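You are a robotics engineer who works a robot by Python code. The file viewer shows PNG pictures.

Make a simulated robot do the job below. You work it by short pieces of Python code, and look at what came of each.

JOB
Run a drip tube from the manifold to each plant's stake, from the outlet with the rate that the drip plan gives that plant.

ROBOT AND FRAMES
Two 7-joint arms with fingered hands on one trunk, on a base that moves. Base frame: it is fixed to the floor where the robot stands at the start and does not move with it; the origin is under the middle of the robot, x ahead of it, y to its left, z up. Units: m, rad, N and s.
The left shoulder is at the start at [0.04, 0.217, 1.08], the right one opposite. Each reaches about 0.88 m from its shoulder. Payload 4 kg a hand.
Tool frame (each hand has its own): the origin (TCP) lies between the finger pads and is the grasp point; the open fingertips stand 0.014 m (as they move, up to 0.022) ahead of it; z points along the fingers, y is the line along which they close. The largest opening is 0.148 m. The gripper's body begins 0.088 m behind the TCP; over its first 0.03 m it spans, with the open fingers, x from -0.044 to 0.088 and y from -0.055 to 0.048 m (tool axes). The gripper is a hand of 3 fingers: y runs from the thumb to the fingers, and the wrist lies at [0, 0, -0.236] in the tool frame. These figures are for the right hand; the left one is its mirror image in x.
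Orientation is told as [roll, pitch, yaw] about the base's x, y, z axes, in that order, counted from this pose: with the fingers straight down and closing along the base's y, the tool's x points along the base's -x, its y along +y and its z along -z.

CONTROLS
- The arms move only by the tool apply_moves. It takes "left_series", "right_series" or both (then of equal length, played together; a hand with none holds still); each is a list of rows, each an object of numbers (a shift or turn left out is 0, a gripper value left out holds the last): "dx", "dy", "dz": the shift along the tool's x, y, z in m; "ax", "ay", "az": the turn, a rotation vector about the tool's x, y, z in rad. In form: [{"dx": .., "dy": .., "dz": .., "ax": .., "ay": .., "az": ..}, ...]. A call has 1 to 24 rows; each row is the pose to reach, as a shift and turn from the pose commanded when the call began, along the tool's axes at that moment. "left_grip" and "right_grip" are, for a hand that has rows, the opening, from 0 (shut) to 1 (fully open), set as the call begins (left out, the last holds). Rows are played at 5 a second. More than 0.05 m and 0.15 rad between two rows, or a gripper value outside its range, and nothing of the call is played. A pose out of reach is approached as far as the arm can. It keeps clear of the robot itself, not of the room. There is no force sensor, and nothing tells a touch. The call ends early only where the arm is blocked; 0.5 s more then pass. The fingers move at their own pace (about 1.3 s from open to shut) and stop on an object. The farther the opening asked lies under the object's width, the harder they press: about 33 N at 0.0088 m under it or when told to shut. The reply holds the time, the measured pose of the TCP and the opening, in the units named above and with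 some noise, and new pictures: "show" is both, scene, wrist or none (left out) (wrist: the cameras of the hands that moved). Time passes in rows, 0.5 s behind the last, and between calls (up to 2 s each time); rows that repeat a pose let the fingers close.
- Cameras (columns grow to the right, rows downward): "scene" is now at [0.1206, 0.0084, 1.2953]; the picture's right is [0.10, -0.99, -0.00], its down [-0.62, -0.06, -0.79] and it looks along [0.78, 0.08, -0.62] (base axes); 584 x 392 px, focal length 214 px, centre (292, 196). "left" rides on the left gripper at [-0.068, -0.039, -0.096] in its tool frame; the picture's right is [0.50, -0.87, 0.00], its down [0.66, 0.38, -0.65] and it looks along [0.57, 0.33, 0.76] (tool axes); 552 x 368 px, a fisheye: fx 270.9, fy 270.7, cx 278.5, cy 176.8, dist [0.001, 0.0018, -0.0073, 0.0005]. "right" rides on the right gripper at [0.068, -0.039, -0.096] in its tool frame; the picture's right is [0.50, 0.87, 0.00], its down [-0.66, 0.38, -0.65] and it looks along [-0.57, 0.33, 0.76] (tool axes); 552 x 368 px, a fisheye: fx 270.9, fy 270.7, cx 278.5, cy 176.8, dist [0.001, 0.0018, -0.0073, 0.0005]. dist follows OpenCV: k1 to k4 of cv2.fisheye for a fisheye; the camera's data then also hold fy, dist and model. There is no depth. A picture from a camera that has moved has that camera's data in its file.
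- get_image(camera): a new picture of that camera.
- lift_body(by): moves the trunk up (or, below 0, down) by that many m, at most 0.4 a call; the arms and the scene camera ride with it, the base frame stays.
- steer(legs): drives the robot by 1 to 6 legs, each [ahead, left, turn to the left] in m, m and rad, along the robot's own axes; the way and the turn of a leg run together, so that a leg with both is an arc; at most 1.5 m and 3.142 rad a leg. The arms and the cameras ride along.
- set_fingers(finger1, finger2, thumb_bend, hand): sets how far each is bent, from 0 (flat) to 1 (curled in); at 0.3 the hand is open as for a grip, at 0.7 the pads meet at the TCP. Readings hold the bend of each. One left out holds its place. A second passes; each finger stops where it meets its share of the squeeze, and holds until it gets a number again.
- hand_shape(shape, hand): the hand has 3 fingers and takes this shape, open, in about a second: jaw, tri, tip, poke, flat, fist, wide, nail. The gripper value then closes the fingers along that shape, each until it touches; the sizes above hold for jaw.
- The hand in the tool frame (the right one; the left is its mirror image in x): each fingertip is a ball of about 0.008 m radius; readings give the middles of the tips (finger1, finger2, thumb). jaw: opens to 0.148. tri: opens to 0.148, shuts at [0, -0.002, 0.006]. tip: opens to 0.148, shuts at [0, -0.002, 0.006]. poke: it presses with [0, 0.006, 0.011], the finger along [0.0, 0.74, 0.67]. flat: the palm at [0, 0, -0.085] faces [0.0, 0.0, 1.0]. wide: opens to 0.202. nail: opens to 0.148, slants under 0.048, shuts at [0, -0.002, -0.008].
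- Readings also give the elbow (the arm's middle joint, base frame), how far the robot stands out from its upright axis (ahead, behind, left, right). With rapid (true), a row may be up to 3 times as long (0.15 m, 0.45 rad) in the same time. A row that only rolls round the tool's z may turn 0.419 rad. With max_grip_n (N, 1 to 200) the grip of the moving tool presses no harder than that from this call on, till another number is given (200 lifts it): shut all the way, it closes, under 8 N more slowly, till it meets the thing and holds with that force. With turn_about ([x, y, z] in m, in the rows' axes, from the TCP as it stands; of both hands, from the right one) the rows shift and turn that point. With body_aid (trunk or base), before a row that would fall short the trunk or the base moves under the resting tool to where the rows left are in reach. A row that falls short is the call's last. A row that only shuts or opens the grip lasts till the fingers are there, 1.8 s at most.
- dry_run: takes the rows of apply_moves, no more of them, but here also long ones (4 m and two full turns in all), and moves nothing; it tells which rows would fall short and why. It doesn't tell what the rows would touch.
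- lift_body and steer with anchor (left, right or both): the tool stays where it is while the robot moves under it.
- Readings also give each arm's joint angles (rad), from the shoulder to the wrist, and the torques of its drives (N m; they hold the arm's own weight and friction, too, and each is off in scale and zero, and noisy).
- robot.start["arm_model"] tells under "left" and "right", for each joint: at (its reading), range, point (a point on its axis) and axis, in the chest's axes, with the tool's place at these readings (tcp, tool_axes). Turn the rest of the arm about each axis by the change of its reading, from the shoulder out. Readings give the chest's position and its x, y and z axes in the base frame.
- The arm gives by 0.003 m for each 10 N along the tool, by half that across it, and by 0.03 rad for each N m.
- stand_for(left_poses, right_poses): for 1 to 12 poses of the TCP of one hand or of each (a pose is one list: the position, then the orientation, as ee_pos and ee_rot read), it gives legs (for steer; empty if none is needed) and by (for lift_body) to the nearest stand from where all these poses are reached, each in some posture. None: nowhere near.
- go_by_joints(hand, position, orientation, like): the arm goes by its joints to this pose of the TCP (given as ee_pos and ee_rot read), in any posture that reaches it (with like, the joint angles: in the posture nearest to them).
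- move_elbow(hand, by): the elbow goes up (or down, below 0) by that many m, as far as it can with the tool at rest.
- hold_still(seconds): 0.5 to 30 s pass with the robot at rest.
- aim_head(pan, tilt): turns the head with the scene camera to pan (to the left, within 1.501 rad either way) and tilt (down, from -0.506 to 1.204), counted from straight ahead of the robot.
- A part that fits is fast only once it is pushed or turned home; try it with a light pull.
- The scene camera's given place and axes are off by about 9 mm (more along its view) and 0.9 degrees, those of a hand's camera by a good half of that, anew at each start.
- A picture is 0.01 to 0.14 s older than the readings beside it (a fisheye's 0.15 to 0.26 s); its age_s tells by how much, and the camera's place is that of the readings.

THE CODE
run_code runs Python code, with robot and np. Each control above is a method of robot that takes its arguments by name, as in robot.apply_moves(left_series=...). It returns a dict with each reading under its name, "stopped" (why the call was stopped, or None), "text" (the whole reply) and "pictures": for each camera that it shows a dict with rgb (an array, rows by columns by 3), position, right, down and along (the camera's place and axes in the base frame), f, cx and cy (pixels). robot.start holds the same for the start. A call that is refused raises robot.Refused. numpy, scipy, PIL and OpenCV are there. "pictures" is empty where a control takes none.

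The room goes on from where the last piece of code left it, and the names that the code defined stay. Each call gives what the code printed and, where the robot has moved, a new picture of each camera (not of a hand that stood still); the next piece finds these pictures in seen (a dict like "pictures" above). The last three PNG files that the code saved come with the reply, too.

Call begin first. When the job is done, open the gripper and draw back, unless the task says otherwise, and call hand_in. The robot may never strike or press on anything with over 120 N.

Request:
begin()

```text
The code runs in /workdir/runs/start0.
t: 0.0
left_ee_pos: [0.415, 0.1769, 1.0531]
left_ee_rot: [0.002, 0.001, -0.001]
left_gripper_width: 0.148
left_shape: jaw
left_bend: [0.3, 0.3, 0.3]
left_fingertips: [[-0.0707, 0.0413, 0.0061], [0.0707, 0.0415, 0.0063], [-0.0003, -0.0819, 0.0054]]
left_joint angles: [2.028, 0.695, -1.485, 1.901, -1.923, 2.26, -1.108]
left_joint torques: [15.35, -2.15, 5.1, -3.31, -0.04, 0.04, -0.06]
left_elbow: [0.307, 0.4256, 1.2125]
right_ee_pos: [0.4104, -0.5605, 1.0008]
right_ee_rot: [0.002, 0.001, -0.003]
right_gripper_width: 0.1477
right_shape: jaw
right_bend: [0.3, 0.3, 0.3]
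right_fingertips: [[0.0712, 0.0406, 0.006], [-0.0705, 0.041, 0.0058], [-0.0003, -0.0813, 0.0059]]
right_joint angles: [-0.424, 1.967, 0.483, 1.442, -1.881, 2.007, 0.965]
right_joint torques: [10.33, 13.71, 6.15, -1.33, 0.02, -0.02, -0.02]
right_elbow: [0.1276, -0.5473, 1.209]
trunk travel left (down, up): [-0.25, 0.256]
robot x, y, heading: [0.0, 0.0008, -0.0]
stands out: [0.51, 0.276, 0.491, 0.651]
chest position: [0.0036, -0.0001, 1.0784]
chest axes: [[1.0, 0.0, -0.0037], [0.0, 1.0, 0.0012], [0.0037, -0.0012, 1.0]]
head pan, tilt: [0.103, 0.663]
at 0 s; pictures: scene, right, left
```

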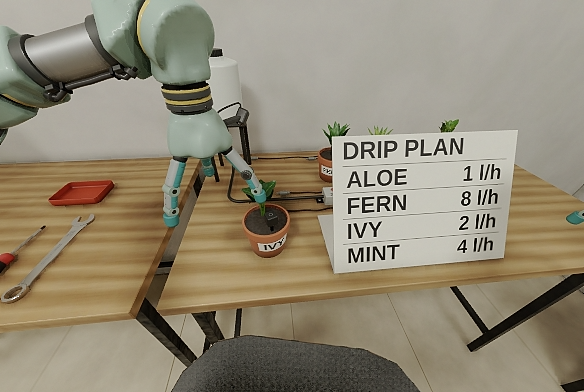

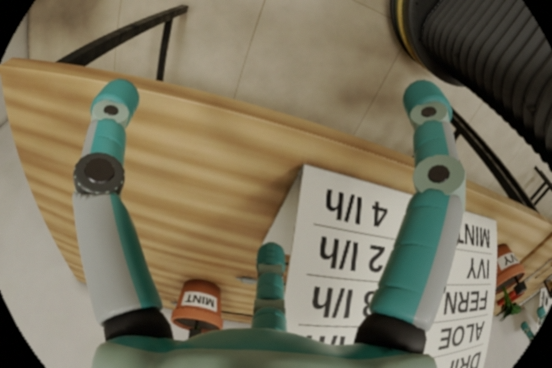

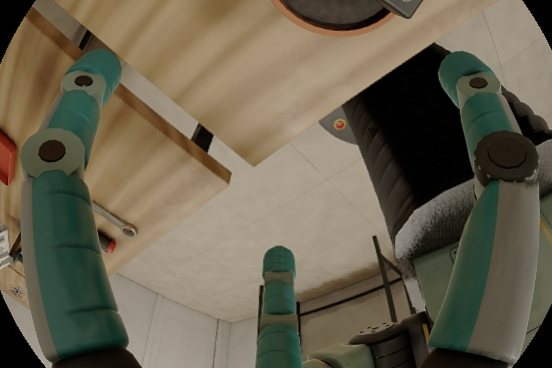

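```python
import numpy as np, cv2, json, os
from PIL import Image
print(os.getcwd())
s=robot.start
print(s.keys())
for k,v in s['pictures'].items():
    print(k,{a:(b if a!='rgb' else b.shape) for a,b in v.items()})
print(json.dumps(s['arm_model'],default=str)[:3000])
def save(p,name,scale=2,crop=None):
    im=p['rgb'] if isinstance(p,dict) else p
    if crop is not None:
        x0,y0,x1,y1=crop; im=im[y0:y1,x0:x1]
    im=cv2.resize(np.ascontiguousarray(im),None,fx=scale,fy=scale,interpolation=cv2.INTER_CUBIC)
    Image.fromarray(im).save(name)
save(s['pictures']['scene'],'a.png',3)
```

```text
/workdir/runs/start0
dict_keys(['stopped', 'text', 't', 'left_ee_pos', 'left_ee_rot', 'left_gripper_width', 'left_shape', 'left_bend', 'left_fingertips', 'left_joint angles', 'left_joint torques', 'left_elbow', 'right_ee_pos', 'right_ee_rot', 'right_gripper_width', 'right_shape', 'right_bend', 'right_fingertips', 'right_joint angles', 'right_joint torques', 'right_elbow', 'trunk travel left (down, up)', 'robot x, y, heading', 'stands out', 'chest position', 'chest axes', 'head pan, tilt', 'pictures', 'arm_model'])
scene {'position': array([0.1206, 0.0084, 1.2953]), 'right': array([ 0.103 , -0.9947, -0.0016]), 'down': array([-0.6153, -0.0625, -0.7858]), 'along': array([ 0.7815,  0.0819, -0.6185]), 'f': 214.3, 'cx': 292.0, 'cy': 196.0, 'age_s': 0.027, 'rgb': (392, 584, 3)}
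right {'position': array([ 0.342 , -0.5989,  1.0971]), 'right': array([-0.5002,  0.8659,  0.0032]), 'down': array([0.6559, 0.3765, 0.6543]), 'along': array([ 0.5653,  0.3294, -0.7562]), 'f': 270.9, 'cx': 278.5, 'cy': 176.8, 'fy': 270.7, 'dist': array([ 0.001 ,  0.0018, -0.0073,  0.0005]), 'model': 'fisheye', 'age_s': 0.185, 'rgb': (368, 552, 3)}
left {'position': array([0.4849, 0.1384, 1.149 ]), 'right': array([-0.4993, -0.8664, -0.0015]), 'down': array([-0.6549,  0.3763,  0.6553]), 'along': array([-0.5673,  0.3282, -0.7553]), 'f': 270.9, 'cx': 278.5, 'cy': 176.8, 'fy': 270.7, 'dist': array([ 0.001 ,  0.0018, -0.0073,  0.0005]), 'model': 'fisheye', 'age_s': 0.234, 'rgb': (368, 552, 3)}
{"left": {"at": [2.02737, 0.69429, -1.48597, 1.90154, -1.92353, 2.2602, -1.10898], "range": [[-1.15192, 2.96706], [-0.40143, 2.56563], [-2.56563, 2.56563], [0.03491, 2.51327], [-2.86234, 2.86234], [-2.86234, 2.86234], [-3.00197, 3.00197]], "point": [[0.036, 0.1477, 0.0008], [0.036, 0.2179, 0.0007], [0.1115, 0.288, 0.038], [0.3036, 0.4287, 0.1359], [0.3533, 0.3566, 0.1695], [0.4064, 0.1806, 0.213], [0.4068, 0.1805, 0.158]], "axis": [[0.0, -1.0, 0.0012], [-0.4441, 0.0011, 0.896], [-0.6886, -0.6402, -0.3405], [0.4911, -0.0662, -0.8686], [-0.281, 0.9317, -0.23], [0.3826, 0.776, 0.5015], [-0.0064, 0.0015, 1.0]], "slides": [false, false, false, false, false, false, false], "tcp": [0.4079, 0.1803, -0.0227], "tool_axes": [[-1.0, -0.0001, -0.0064], [-0.0001, 1.0, -0.0015], [0.0064, -0.0015, -1.0]]}, "right": {"at": [-0.42429, 1.96768, 0.48258, 1.44217, -1.88112, 2.00748, 0.96587], "range": [[-1.15192, 2.96706], [-0.40143, 2.56563], [-2.56563, 2.56563], [0.03491, 2.51327], [-2.86234, 2.86234], [-2.86234, 2.86234], [-3.00197, 3.00197]], "point": [[0.036, -0.1451, 0.0011], [0.036, -0.2152, 0.0012], [0.0533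, -0.3162, 0.04], [0.1232, -0.5465, 0.1313], [0.2126, -0.5694, 0.1483], [0.4007, -0.5581, 0.1623], [0.401, -0.5581, 0.1073]], "axis": [[0.0, -1.0, 0.0012], [-0.9128, 0.0005, 0.4084], [0.1578, -0.9219, 0.3539], [-0.09, 0.3435, 0.9348], [0.9955, 0.0597, 0.0739], [0.4966, 0.7118, -0.4967], [0.007, 0.0001, -1.0]], "slides": [false, false, false, false, false, false, false], "tcp": [0.4023, -0.5581, -0.0734], "tool_axes": [[-1.0, 0.0009, -0.007], [0.0009, 1.0, 0.0001], [0.007, 0.0001, -1.0]]}}
at 0 s; pictures: a.png
```

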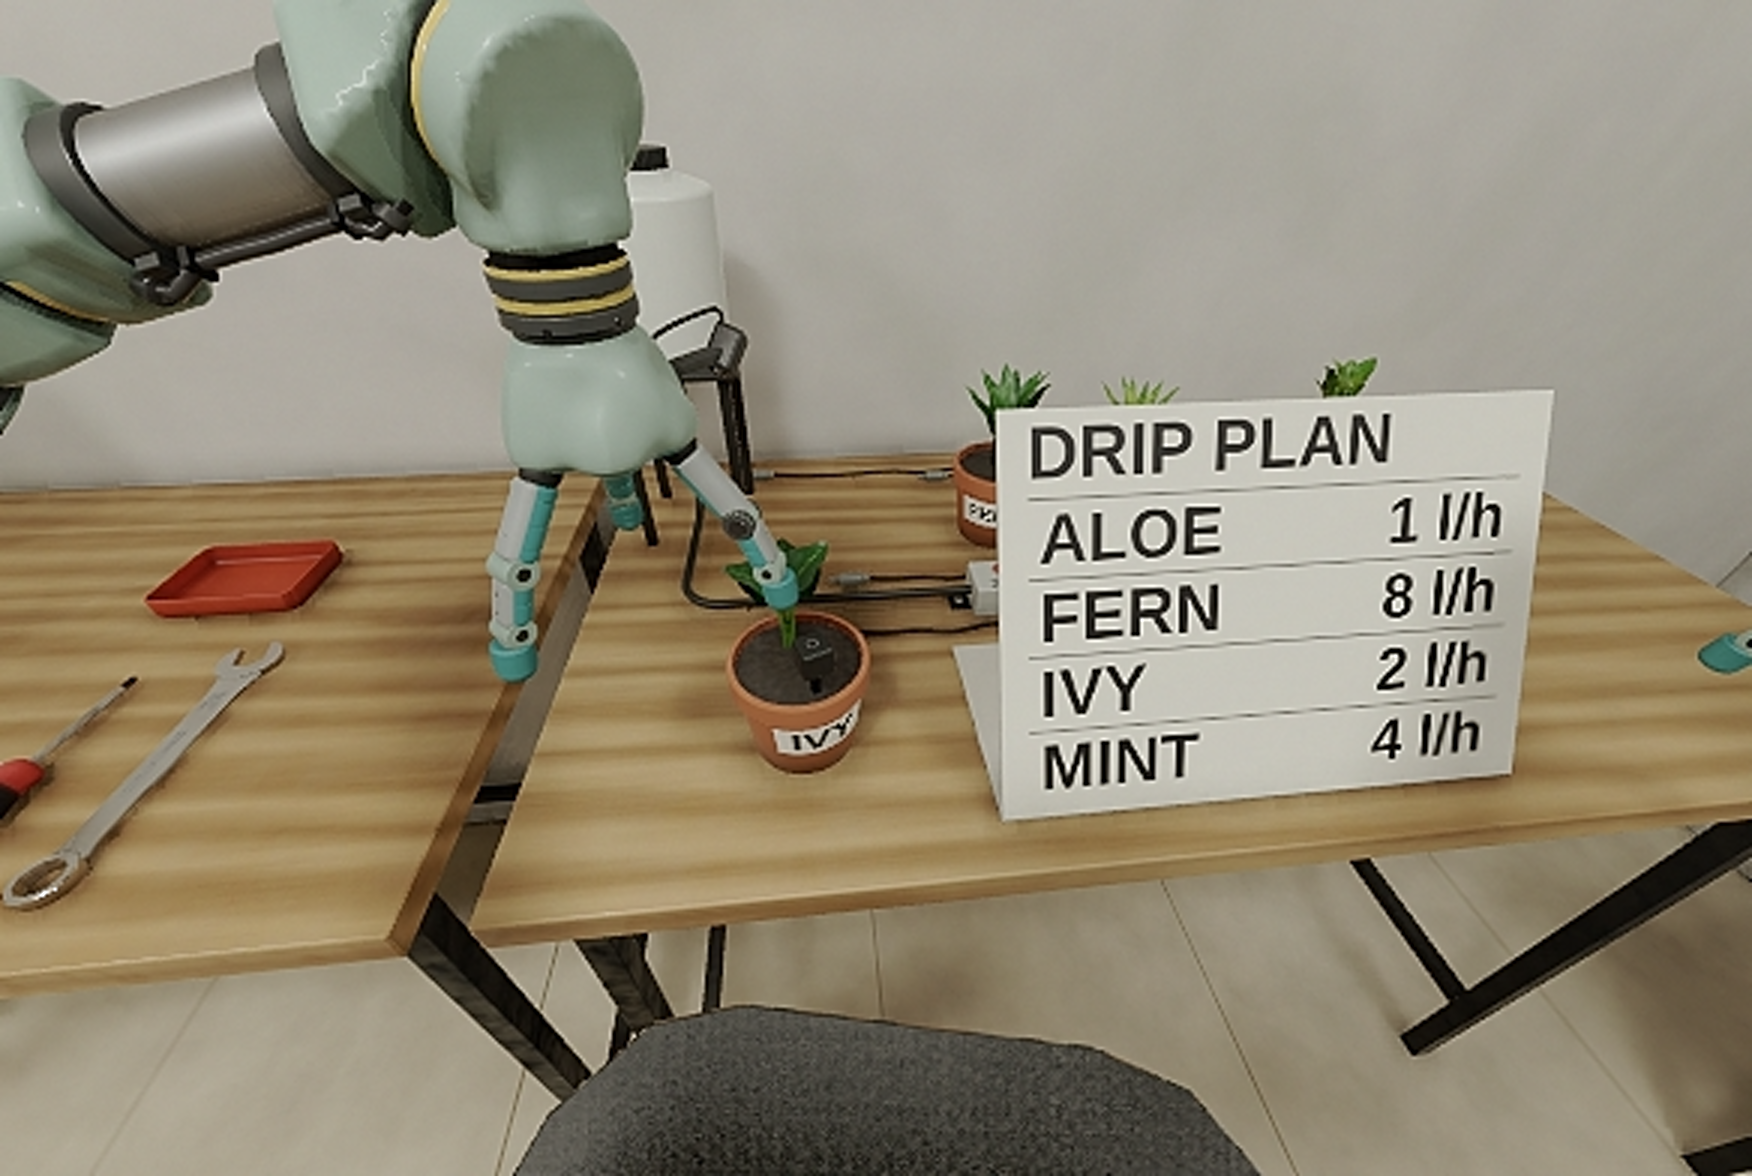

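```python
from scipy.spatial.transform import Rotation as Rot
R0=np.diag([-1.,1.,-1.])
def rpy2R(r): return Rot.from_euler('xyz',r).as_matrix()@R0
def R2rpy(R): return Rot.from_matrix(R@R0.T).as_euler('xyz')
last=dict(robot.start)
def upd(r):
    global last
    last.update({k:v for k,v in r.items() if k!='pictures'})
    if r.get('stopped'): print('STOPPED',r['stopped'])
    return r
def ray(p,u,v):
    if p.get('model')=='fisheye':
        K=np.array([[p['f'],0,p['cx']],[0,p['fy'],p['cy']],[0,0,1]])
        a=np.array([(u-p['cx'])/p['f'],(v-p['cy'])/p['fy']]); td=np.linalg.norm(a)
        k=p['dist']; t=td
        for _ in range(20):
            t=td/(1+k[0]*t**2+k[1]*t**4+k[2]*t**6+k[3]*t**8)
        d=np.array([*(a/max(td,1e-9)*np.sin(t)),np.cos(t)])
    else:
        d=np.array([(u-p['cx'])/p['f'],(v-p['cy'])/p['f'],1.])
    d=d[0]*np.array(p['right'])+d[1]*np.array(p['down'])+d[2]*np.array(p['along'])
    return np.array(p['position']),d/np.linalg.norm(d)
def proj(p,X):
    d=np.array(X)-np.array(p['position']); x,y,z=d@p['right'],d@p['down'],d@p['along']
    if p.get('model')=='fisheye':
        r=np.hypot(x,y); t=np.arctan2(r,z); k=p['dist']
        td=t*(1+k[0]*t**2+k[1]*t**4+k[2]*t**6+k[3]*t**8)
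        return np.array([p['cx']+p['f']*td*x/max(r,1e-9),p['cy']+p['fy']*td*y/max(r,1e-9)])
    return np.array([p['cx']+p['f']*x/z,p['cy']+p['f']*y/z])
def onz(p,u,v,z):
    o,d=ray(p,u,v); return o+d*(z-o[2])/d[2]
def tri(obs):
    A=np.zeros((3,3));b=np.zeros(3)
    for p,u,v in obs:
        o,d=ray(p,u,v); M=np.eye(3)-np.outer(d,d); A+=M;b+=M@o
    X=np.linalg.solve(A,b)
    return X,[np.round(proj(p,X)-[u,v],1) for p,u,v in obs]
np.set_printoptions(precision=4,suppress=True)
S0=robot.start['pictures']['scene']
r=upd(robot.lift_body(by=0.25))
print(r['text'])
r=upd(robot.aim_head(pan=-0.15,tilt=0.8))
S1=r['pictures']['scene']
save(S1,'a.png',3)
```

```text
t: 3.7
left_ee_pos: [0.4165, 0.1773, 1.3017]
left_ee_rot: [0.002, 0.001, -0.001]
left_gripper_width: 0.148
left_shape: jaw
left_bend: [0.3, 0.3, 0.3]
left_fingertips: [[-0.0707, 0.0413, 0.0061], [0.0707, 0.0415, 0.0063], [-0.0003, -0.0819, 0.0054]]
left_joint angles: [2.028, 0.693, -1.485, 1.901, -1.923, 2.264, -1.11]
left_joint torques: [15.89, -2.32, 5.11, -3.47, 0.05, 0.15, -0.09]
left_elbow: [0.3083, 0.4263, 1.4629]
right_ee_pos: [0.4106, -0.5602, 1.2497]
right_ee_rot: [0.004, 0.002, -0.001]
right_gripper_width: 0.1477
right_shape: jaw
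right_bend: [0.3, 0.3, 0.3]
right_fingertips: [[0.0712, 0.0406, 0.006], [-0.0705, 0.041, 0.0058], [-0.0003, -0.0813, 0.0059]]
right_joint angles: [-0.424, 1.967, 0.483, 1.44, -1.881, 2.011, 0.962]
right_joint torques: [10.66, 14.21, 5.44, -1.57, -0.03, 0.12, -0.01]
right_elbow: [0.13, -0.5486, 1.4556]
trunk travel left (down, up): [-0.5, 0.006]
robot x, y, heading: [0.0, 0.0008, -0.0]
stands out: [0.511, 0.276, 0.49, 0.652]
chest position: [0.0063, -0.0021, 1.3282]
chest axes: [[1.0, 0.0, -0.004], [0.0, 1.0, 0.0013], [0.004, -0.0013, 1.0]]
head pan, tilt: [0.103, 0.663]
at 5 s; pictures: scene, right, left, a.png
```

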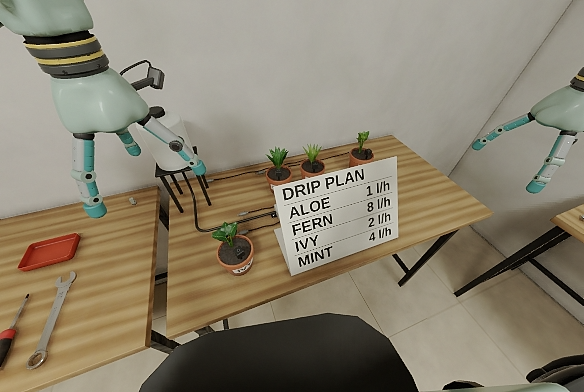

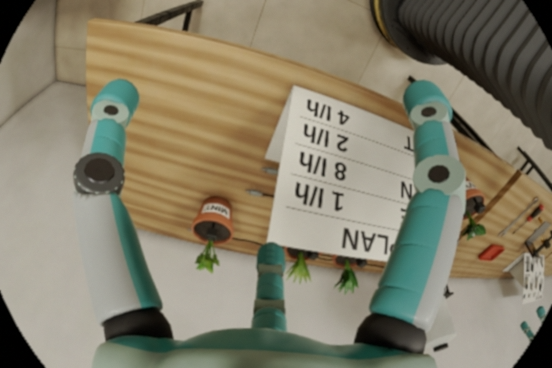

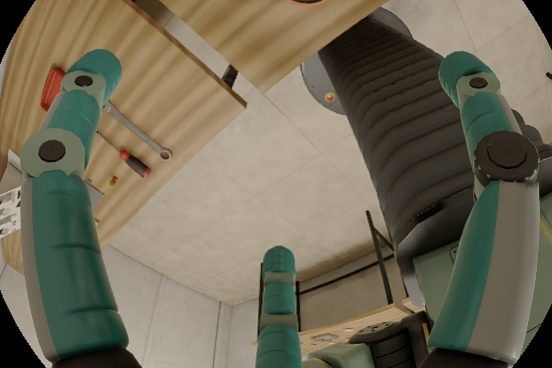

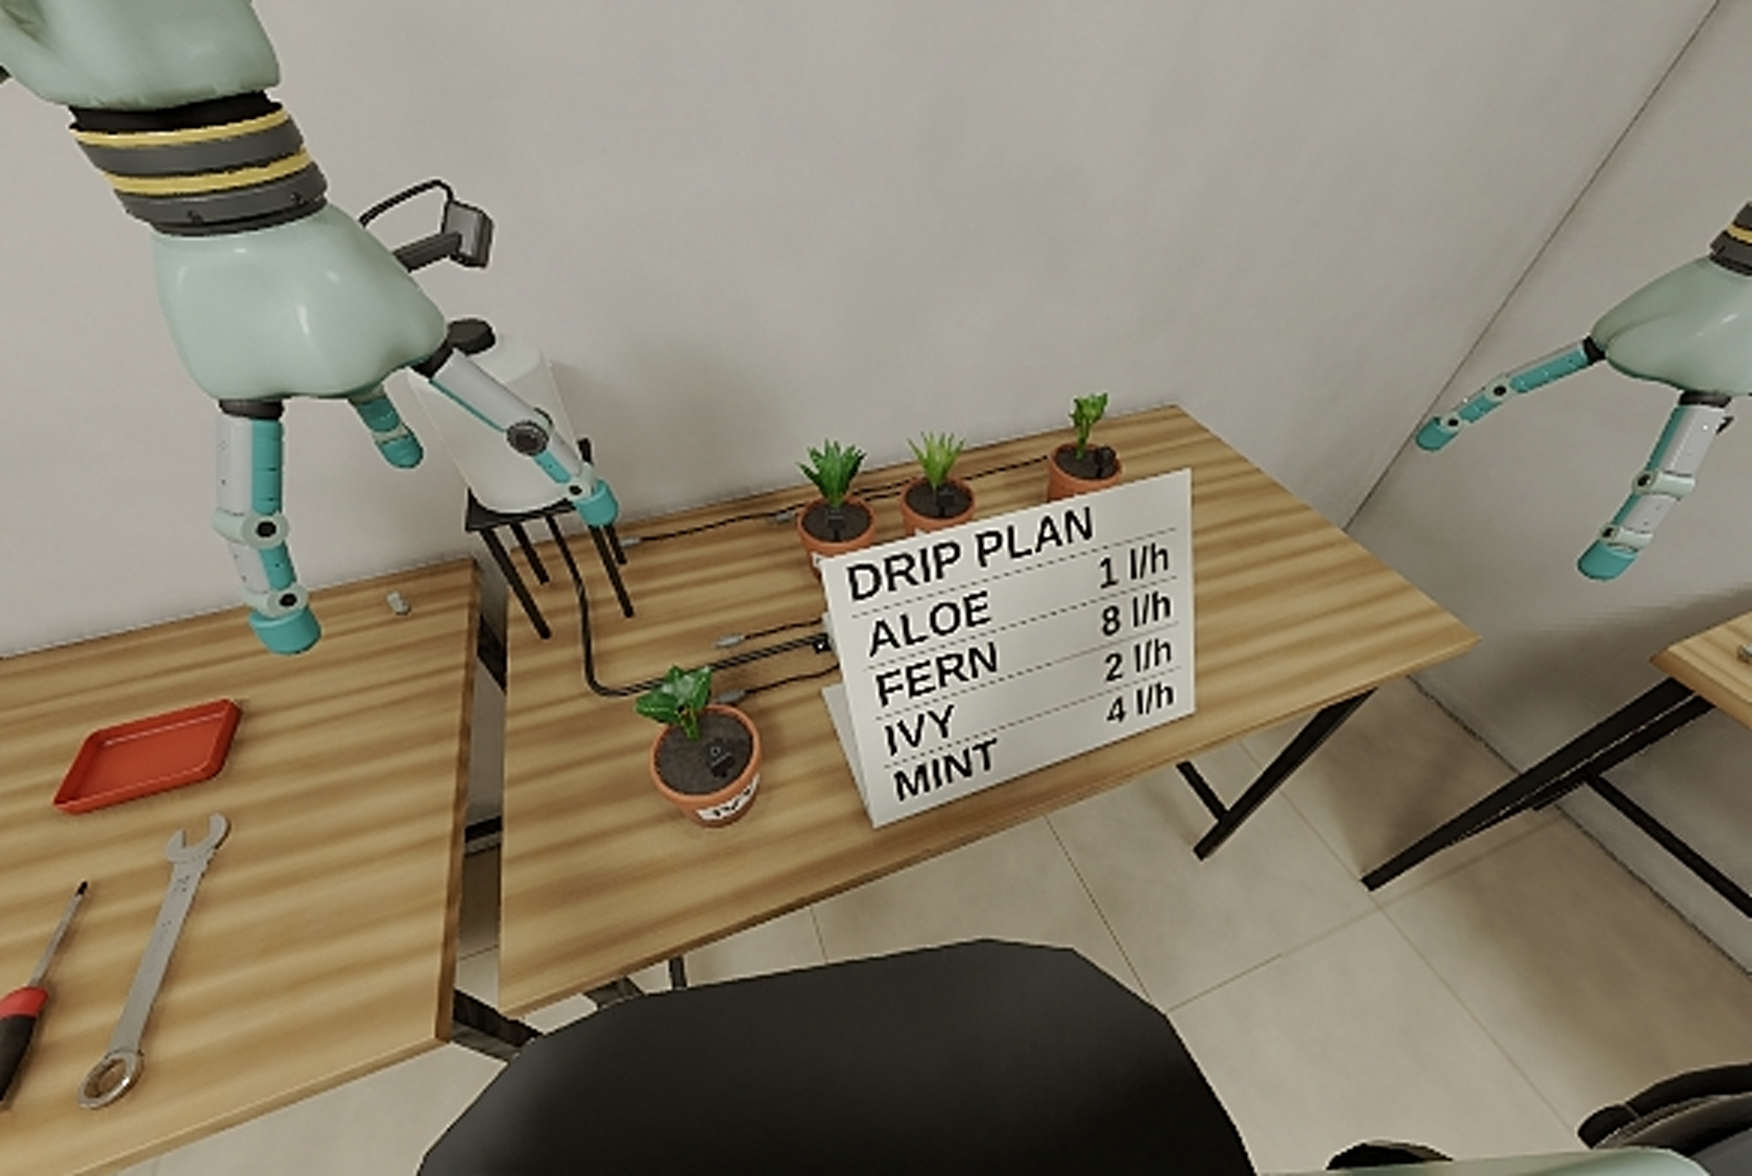

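```python
def T3(*a):
    return tri([(p,(u+.5)/3-.5,(v+.5)/3-.5) for p,u,v in a])
for n,a,b in [('sTL',(997,409),(820,558)),('sTR',(1553,390),(1191,468)),('sBL',(1003,820),(876,827)),('sBR',(1511,772),(1195,711)),('sBack',(953,647),(822,690)),('tabFL',(470,925),(500,1012)),('ivystake',(812,645),(715,750)),('ferntop',(1010,367),(833,442)),('tankcap',(640,150),(470,330)),('plug',(845,580),(730,640)),('plugB',(935,474),(785,517))]:
    print(n,T3((S0,*a),(S1,*b)))
```

```text
sTL (array([ 0.5594, -0.0296,  1.1156]), [array([-0.4, -0.1]), array([0.3, 0. ])])
sTR (array([ 0.6441, -0.4477,  1.113 ]), [array([-0.7, -0.2]), array([0.4, 0.2])])
sBL (array([ 0.416 , -0.0602,  0.8371]), [array([-0.1, -0.1]), array([0.1, 0. ])])
sBR (array([ 0.4948, -0.4737,  0.851 ]), [array([-0.7, -0.5]), array([0.4, 0.3])])
sBack (array([ 0.6002, -0.018 ,  0.8474]), [array([-0.1, -0. ]), array([0.1, 0. ])])
tabFL (array([0.2917, 0.3009, 0.8515]), [array([ 0.5, -0.4]), array([-0.3,  0.4])])
ivystake (array([0.4552, 0.0913, 0.9751]), [array([-0.2,  0. ]), array([ 0.1, -0. ])])
ferntop (array([ 0.8719, -0.0685,  1.038 ]), [array([0.3, 0.1]), array([-0.3, -0. ])])
tankcap (array([0.805 , 0.2953, 1.2474]), [array([0.7, 0. ]), array([-0.7,  0.1])])
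plug (array([0.7068, 0.1039, 0.8418]), [array([0.9, 0.1]), array([-0.8,  0.1])])
plugB (array([0.9382, 0.011 , 0.8613]), [array([0.1, 0. ]), array([-0.1,  0. ])])
at 5 s; pictures: none, as the robot has not moved
```

```python
def pose(h): return np.array(last[h+'_ee_pos']),rpy2R(last[h+'_ee_rot'])
def rows_to(p0,Ra,wps,step=0.03,astep=0.1):
    rows=[];pp,RR=p0,Ra
    for p1,R1 in wps:
        p1=np.array(p1,float)
        rv=Rot.from_matrix(RR.T@R1).as_rotvec()
        n=max(1,int(np.ceil(max(np.linalg.norm(p1-pp)/step,np.linalg.norm(rv)/astep)-1e-6)))
        for i in range(1,n+1):
            rows.append((pp+(p1-pp)*i/n,RR@Rot.from_rotvec(rv*i/n).as_matrix()))
        pp,RR=p1,R1
    return rows
def rel(p0,Ra,p,R):
    d=Ra.T@(p-p0); a=Rot.from_matrix(Ra.T@R).as_rotvec()
    return dict(dx=float(d[0]),dy=float(d[1]),dz=float(d[2]),ax=float(a[0]),ay=float(a[1]),az=float(a[2]))
cmd={h:pose(h) for h in('left','right')}
def sync(h=None):
    for k in ([h] if h else ['left','right']): cmd[k]=pose(k)
def go(h,p=None,R=None,wps=None,step=0.03,astep=0.1,grip=None,hold=0,quiet=False,**kw):
    p0,Ra=cmd[h]
    if wps is None: wps=[(p0 if p is None else np.array(p,float),Ra if R is None else R)]
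    rows=rows_to(p0,Ra,wps,step,astep); rows+= [rows[-1]]*hold
    while rows:
        ch,rows=rows[:24],rows[24:]
        p0,Ra=cmd[h]
        a={h+'_series':[rel(p0,Ra,*x) for x in ch]}
        if grip is not None: a[h+'_grip']=float(grip)
        r=upd(robot.apply_moves(**a,**kw))
        cmd[h]=ch[-1]
        pm,Rm=pose(h)
        e=pm-cmd[h][0]; ea=Rot.from_matrix(Rm@cmd[h][1].T).as_rotvec()
        if r.get('stopped') or np.linalg.norm(e)>0.02:
            print('SHORT',r['text'][:600]); sync(h); break
    if not quiet: print(h,'pos',pm,'err',e,'aerr',ea,'w',last[h+'_gripper_width'],'q',last[h+'_joint angles'],'elb',last[h+'_elbow'])
    return r
def dry(h,p=None,R=None,wps=None):
    p0,Ra=cmd[h]
    if wps is None: wps=[(np.array(p,float),Ra if R is None else R)]
    r=robot.dry_run(**{h+'_series':[rel(p0,Ra,np.array(a,float),b) for a,b in wps]})
    print(r['text'])
    return r
def img(c):
    r=robot.get_image(camera=c); upd(r); return r['pictures'][c]
dry('right',[0.68,-0.35,1.25],R0)
```

```text
right hand would fall short: row 1 (row 1: joint 1, 2 at its end (1 is at the shoulder); short by 0.075 m and 0.0 rad; no clear posture reaches the last pose from here; it does with the base 0.1 m ahead and 0.0 to the left; it does with the tool turned by [0.0, -0.524, 0.0] rad about the base axes; with body_aid the robot looks for a place from which the rows are in reach)
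right fingertips at the last pose, as now bent (base frame): [[0.608, -0.308, 1.246], [0.75, -0.308, 1.247], [0.679, -0.431, 1.247]]
at 5 s; pictures: scene
```

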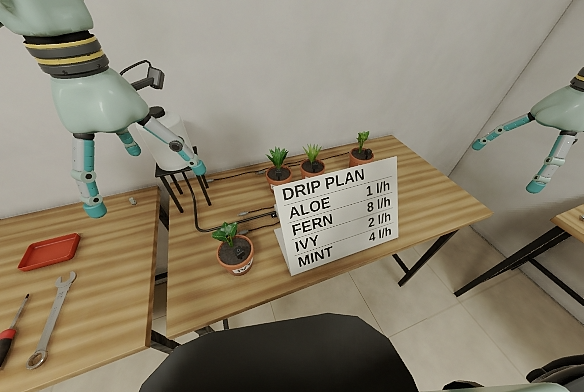

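```python
from scipy.optimize import least_squares
AM=robot.start['arm_model']
def chest(): return np.array(last['chest position']),np.array(last['chest axes']).T
def rod(a,t):
    K=np.array([[0,-a[2],a[1]],[a[2],0,-a[0]],[-a[1],a[0],0]]); return np.eye(3)+np.sin(t)*K+(1-np.cos(t))*K@K
AMn={h:dict(at=np.array(m['at']),pt=np.array(m['point']),ax=np.array(m['axis'])/np.linalg.norm(m['axis'],axis=1)[:,None],tcp=np.array(m['tcp']),R=Rot.from_matrix(np.array(m['tool_axes']).T).as_matrix(),rg=np.array(m['range'])) for h,m in AM.items()}
def fk(h,q,ch=None,full=False):
    m=AMn[h]; R=np.eye(3);t=np.zeros(3);pts=[];axs=[]
    c,C=ch or chest()
    for i in range(7):
        pts.append(c+C@(R@m['pt'][i]+t)); axs.append(C@R@m['ax'][i])
        Ri=rod(m['ax'][i],q[i]-m['at'][i]); ti=m['pt'][i]-Ri@m['pt'][i]
        t=R@ti+t; R=R@Ri
    p=c+C@(R@m['tcp']+t); Rt=C@R@m['R']
    return (p,Rt,np.array(pts),np.array(axs)) if full else (p,Rt)
def ik(h,p,R,q0,ch=None,margin=0.05):
    rg=AMn[h]['rg']; q0=np.clip(q0,rg[:,0]+margin+1e-3,rg[:,1]-margin-1e-3)
    def f(q):
        a,B=fk(h,q,ch); return np.r_[(a-p),0.3*Rot.from_matrix(B@R.T).as_rotvec(),0.002*(q-q0)]
    s=least_squares(f,q0,bounds=(rg[:,0]+margin,rg[:,1]-margin),max_nfev=60)
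    return s.x,np.linalg.norm(s.fun[:6])
print(fk('left',last['left_joint angles']),pose('left'))
def Ry(a): return Rot.from_euler('y',a).as_matrix()
def Rz(a): return Rot.from_euler('z',a).as_matrix()
def Rx(a): return Rot.from_euler('x',a).as_matrix()
dry('left',[0.68,-0.08,1.27],Rz(-0.4)@Ry(-0.7)@R0)
dry('left',[0.7,-0.12,1.27],Rz(-0.5)@Ry(-0.8)@R0)
```

```text
(array([0.4135, 0.1782, 1.3057]), array([[-1.    ,  0.0004,  0.0023],
       [ 0.0004,  1.    , -0.0003],
       [-0.0023, -0.0003, -1.    ]])) (array([0.4163, 0.1778, 1.3031]), array([[-1.   ,  0.001, -0.001],
       [ 0.001,  1.   ,  0.002],
       [ 0.001,  0.002, -1.   ]]))
every row is in reach
left fingertips at the last pose, as now bent (base frame): [[0.748, -0.064, 1.313], [0.648, -0.022, 1.221], [0.65, -0.156, 1.267]]
every row is in reach
left fingertips at the last pose, as now bent (base frame): [[0.765, -0.108, 1.318], [0.679, -0.061, 1.216], [0.663, -0.193, 1.268]]
at 5 s; pictures: scene
```

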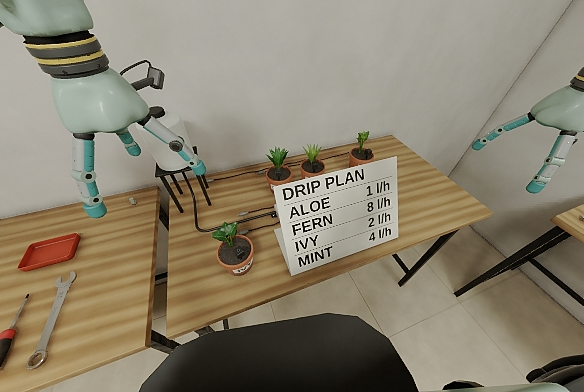

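```python
sync()
r=go('left',[0.7,-0.12,1.27],Rz(-0.5)@Ry(-0.8)@R0)
L1=img('left'); save(L1,'a.png',3)
print({k:v for k,v in L1.items() if k!='rgb'})
```

```text
left pos [ 0.6994 -0.1218  1.2724] err [-0.0006 -0.0018  0.0024] aerr [-0.001  -0.0018  0.    ] w 0.148 q [1.695, 0.026, -1.401, 1.14, -2.391, 1.328, -1.253] elb [0.4037, 0.1958, 1.3781]
{'position': array([ 0.6631, -0.1451,  1.3878]), 'right': array([-0.72  , -0.5928, -0.3609]), 'down': array([-0.6303,  0.7761, -0.0176]), 'along': array([ 0.2906,  0.2148, -0.9324]), 'f': 270.9, 'cx': 278.5, 'cy': 176.8, 'fy': 270.7, 'dist': array([ 0.001 ,  0.0018, -0.0073,  0.0005]), 'model': 'fisheye', 'age_s': 0.241}
at 9 s; pictures: scene, left, a.png
```

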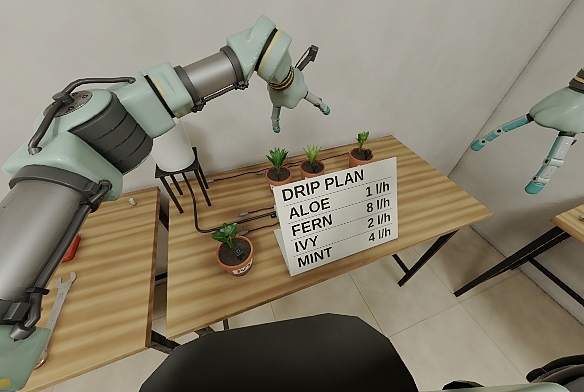

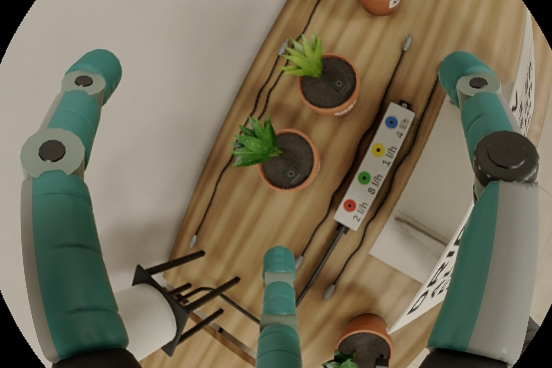

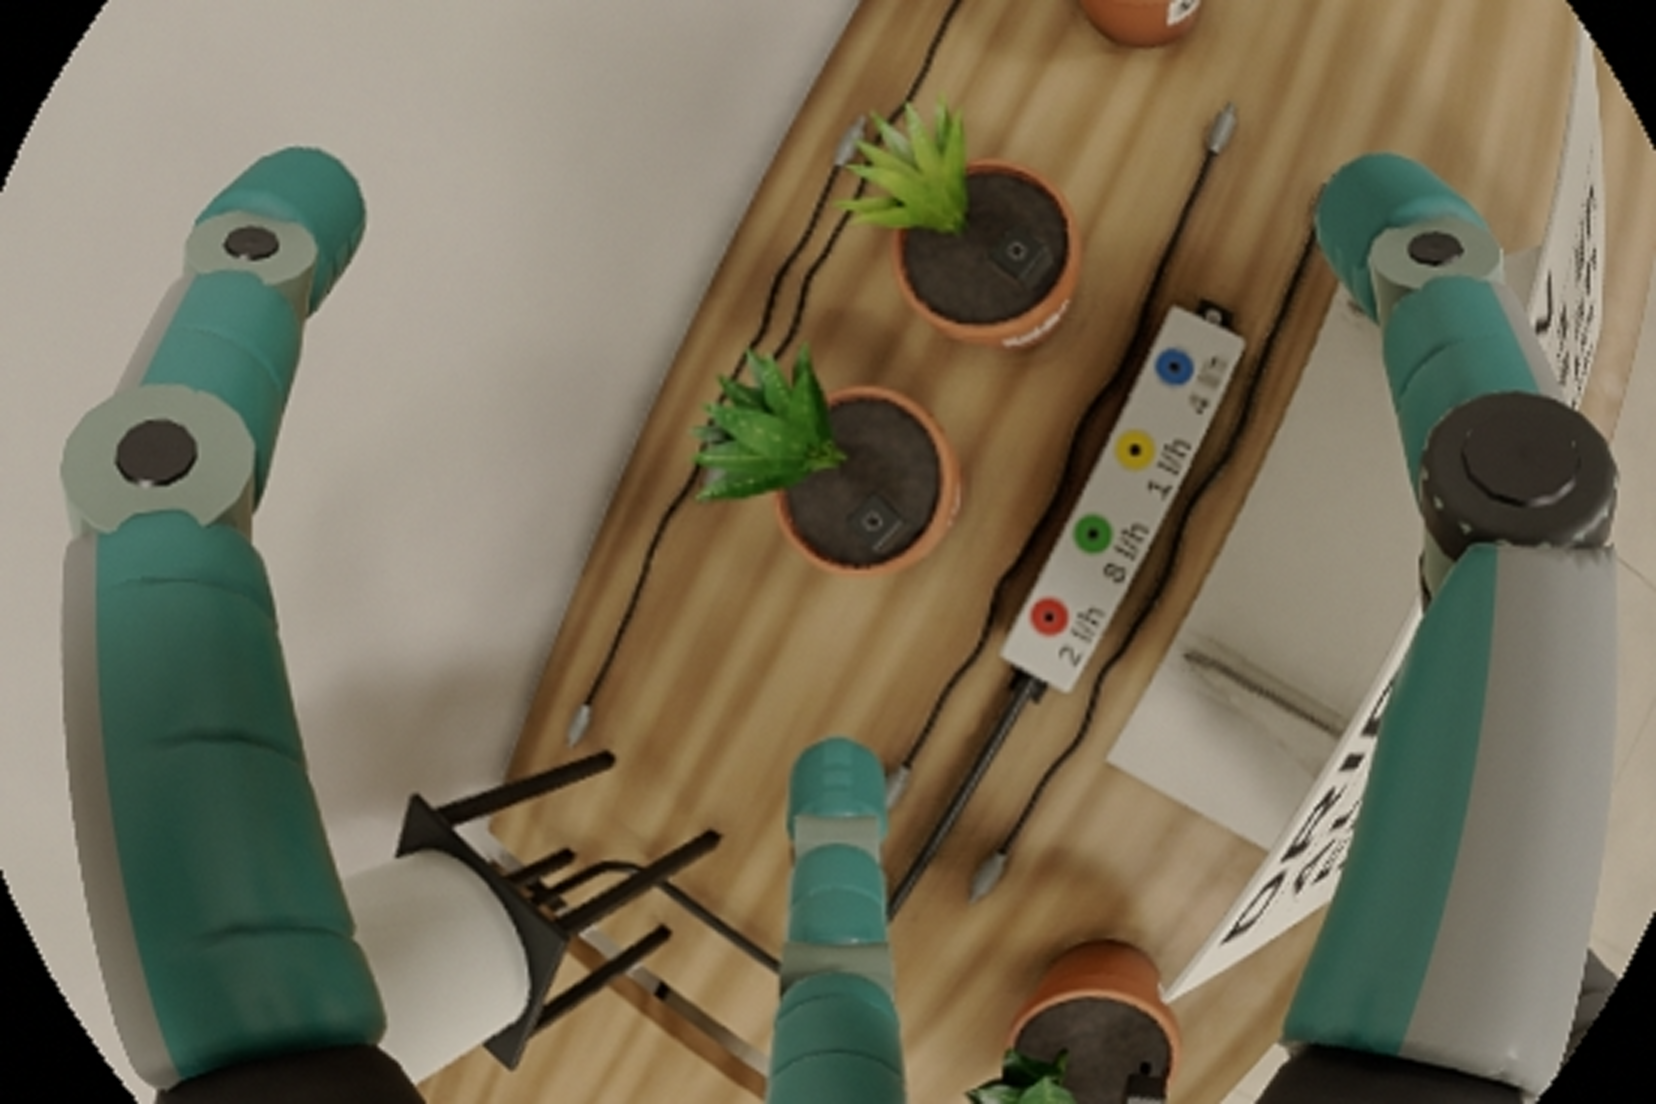

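```python
def projN(p,X):
    d=X-np.array(p['position']); x,y,z=d@p['right'],d@p['down'],d@p['along']
    if p.get('model')=='fisheye':
        r=np.maximum(np.hypot(x,y),1e-9); t=np.arctan2(r,z); k=p['dist']
        td=t*(1+k[0]*t**2+k[1]*t**4+k[2]*t**6+k[3]*t**8)
        u,v=p['cx']+p['f']*td*x/r,p['cy']+p['fy']*td*y/r
        u=np.where(t<1.4,u,-1e3)
        return u,v
    return np.where(z>0,p['cx']+p['f']*x/z,-1e3),p['cy']+p['f']*y/z
def ortho(p,z,xr=(0.25,1.2),yr=(-0.95,0.45),res=0.001,grid=0.1,name=None,gain=1.0):
    xs=np.arange(xr[1],xr[0],-res); ys=np.arange(yr[1],yr[0],-res)
    Y,X=np.meshgrid(ys,xs); P=np.stack([X,Y,np.full_like(X,z)],-1)
    u,v=projN(p,P)
    im=cv2.remap(np.ascontiguousarray(p['rgb']),u.astype(np.float32),v.astype(np.float32),cv2.INTER_CUBIC)
    if gain!=1: im=np.clip(255*(im/255.)**(1/gain),0,255).astype(np.uint8)
    if grid:
        ov=im.copy()
        for x in np.arange(np.ceil(xr[0]/grid)*grid,xr[1],grid):
            j=int(round((xr[1]-x)/res)); cv2.line(ov,(0,j),(im.shape[1],j),(0,255,255),1); cv2.putText(im,'%.3f'%x,(2,j-2),0,0.45,(255,0,0),1);cv2.putText(ov,'%.3f'%x,(2,j-2),0,0.45,(255,0,0),1)
        for y in np.arange(np.ceil(yr[0]/grid)*grid,yr[1],grid):
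            j=int(round((yr[1]-y)/res)); cv2.line(ov,(j,0),(j,im.shape[0]),(0,255,255),1); cv2.putText(im,'%.3f'%y,(j+2,12),0,0.45,(255,0,0),1);cv2.putText(ov,'%.3f'%y,(j+2,12),0,0.45,(255,0,0),1)
        im=cv2.addWeighted(im,0.75,ov,0.25,0)
    if name: Image.fromarray(im).save(name)
    return im
ortho(L1,0.845,name='a.png')
dry('left',[0.68,-0.25,1.27],Rz(-0.8)@Ry(-0.9)@R0)
dry('right',[0.72,-0.5,1.25],Rz(0.0)@Ry(-0.7)@Rz(2.0)@R0)
dry('right',[0.72,-0.5,1.25],Rz(0.0)@Ry(-0.7)@Rz(-2.0)@R0)
```

```text
every row is in reach
left fingertips at the last pose, as now bent (base frame): [[0.742, -0.255, 1.324], [0.681, -0.192, 1.212], [0.623, -0.309, 1.268]]
every row is in reach
right fingertips at the last pose, as now bent (base frame): [[0.717, -0.58, 1.244], [0.672, -0.451, 1.205], [0.78, -0.464, 1.296]]
every row is in reach
right fingertips at the last pose, as now bent (base frame): [[0.774, -0.451, 1.291], [0.729, -0.58, 1.254], [0.666, -0.465, 1.2]]
at 9 s; pictures: scene, a.png
```

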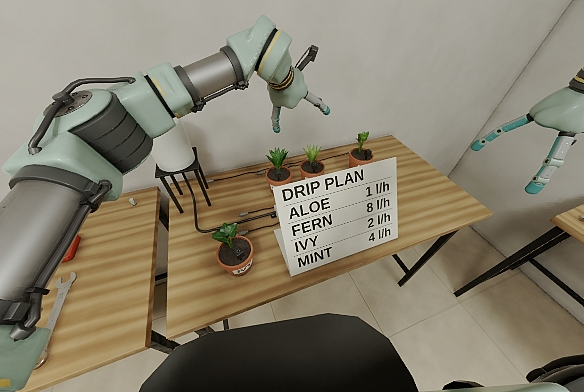

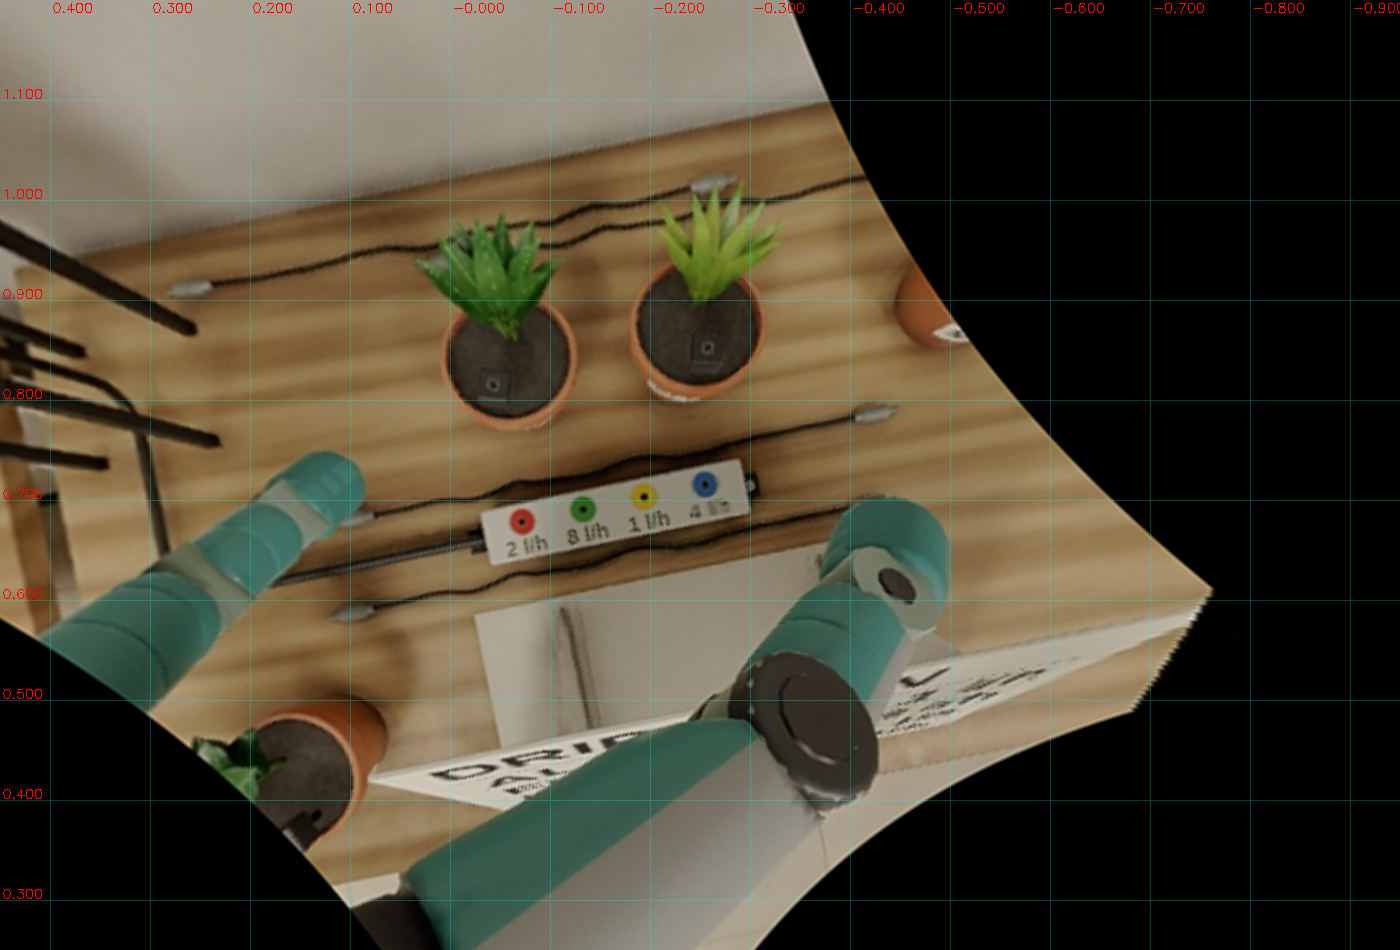

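```python
r=go('left',[0.68,-0.25,1.27],Rz(-0.8)@Ry(-0.9)@R0)
L2=img('left'); save(L2,'a.png',3)
r=go('left',[0.66,0.08,1.27],Rz(-0.5)@Ry(-0.6)@R0)
L3=img('left'); save(L3,'b.png',3)
r=go('right',[0.72,-0.5,1.25],Rz(0.0)@Ry(-0.7)@Rz(2.0)@R0)
Rr1=img('right'); save(Rr1,'c.png',3)
```

```text
left pos [ 0.6797 -0.2482  1.2724] err [-0.0003  0.0018  0.0024] aerr [ 0.0014 -0.0029  0.0059] w 0.148 q [1.641, -0.206, -1.325, 0.876, -2.246, 1.086, -1.513] elb [0.3934, 0.1114, 1.365]
left pos [0.6588 0.0782 1.2716] err [-0.0012 -0.0018  0.0016] aerr [-0.0048  0.0015 -0.0024] w 0.148 q [1.758, 0.48, -1.426, 1.473, -2.168, 1.527, -1.489] elb [0.3704, 0.3567, 1.3966]
right pos [ 0.7218 -0.4965  1.2543] err [0.0018 0.0035 0.0043] aerr [-0.0026 -0.0003  0.0013] w 0.1477 q [-1.117, 2.307, 0.977, 0.939, -1.461, 0.993, -0.681] elb [0.2842, -0.4703, 1.4329]
at 19 s; pictures: scene, right, left, a.png, b.png, c.png
```

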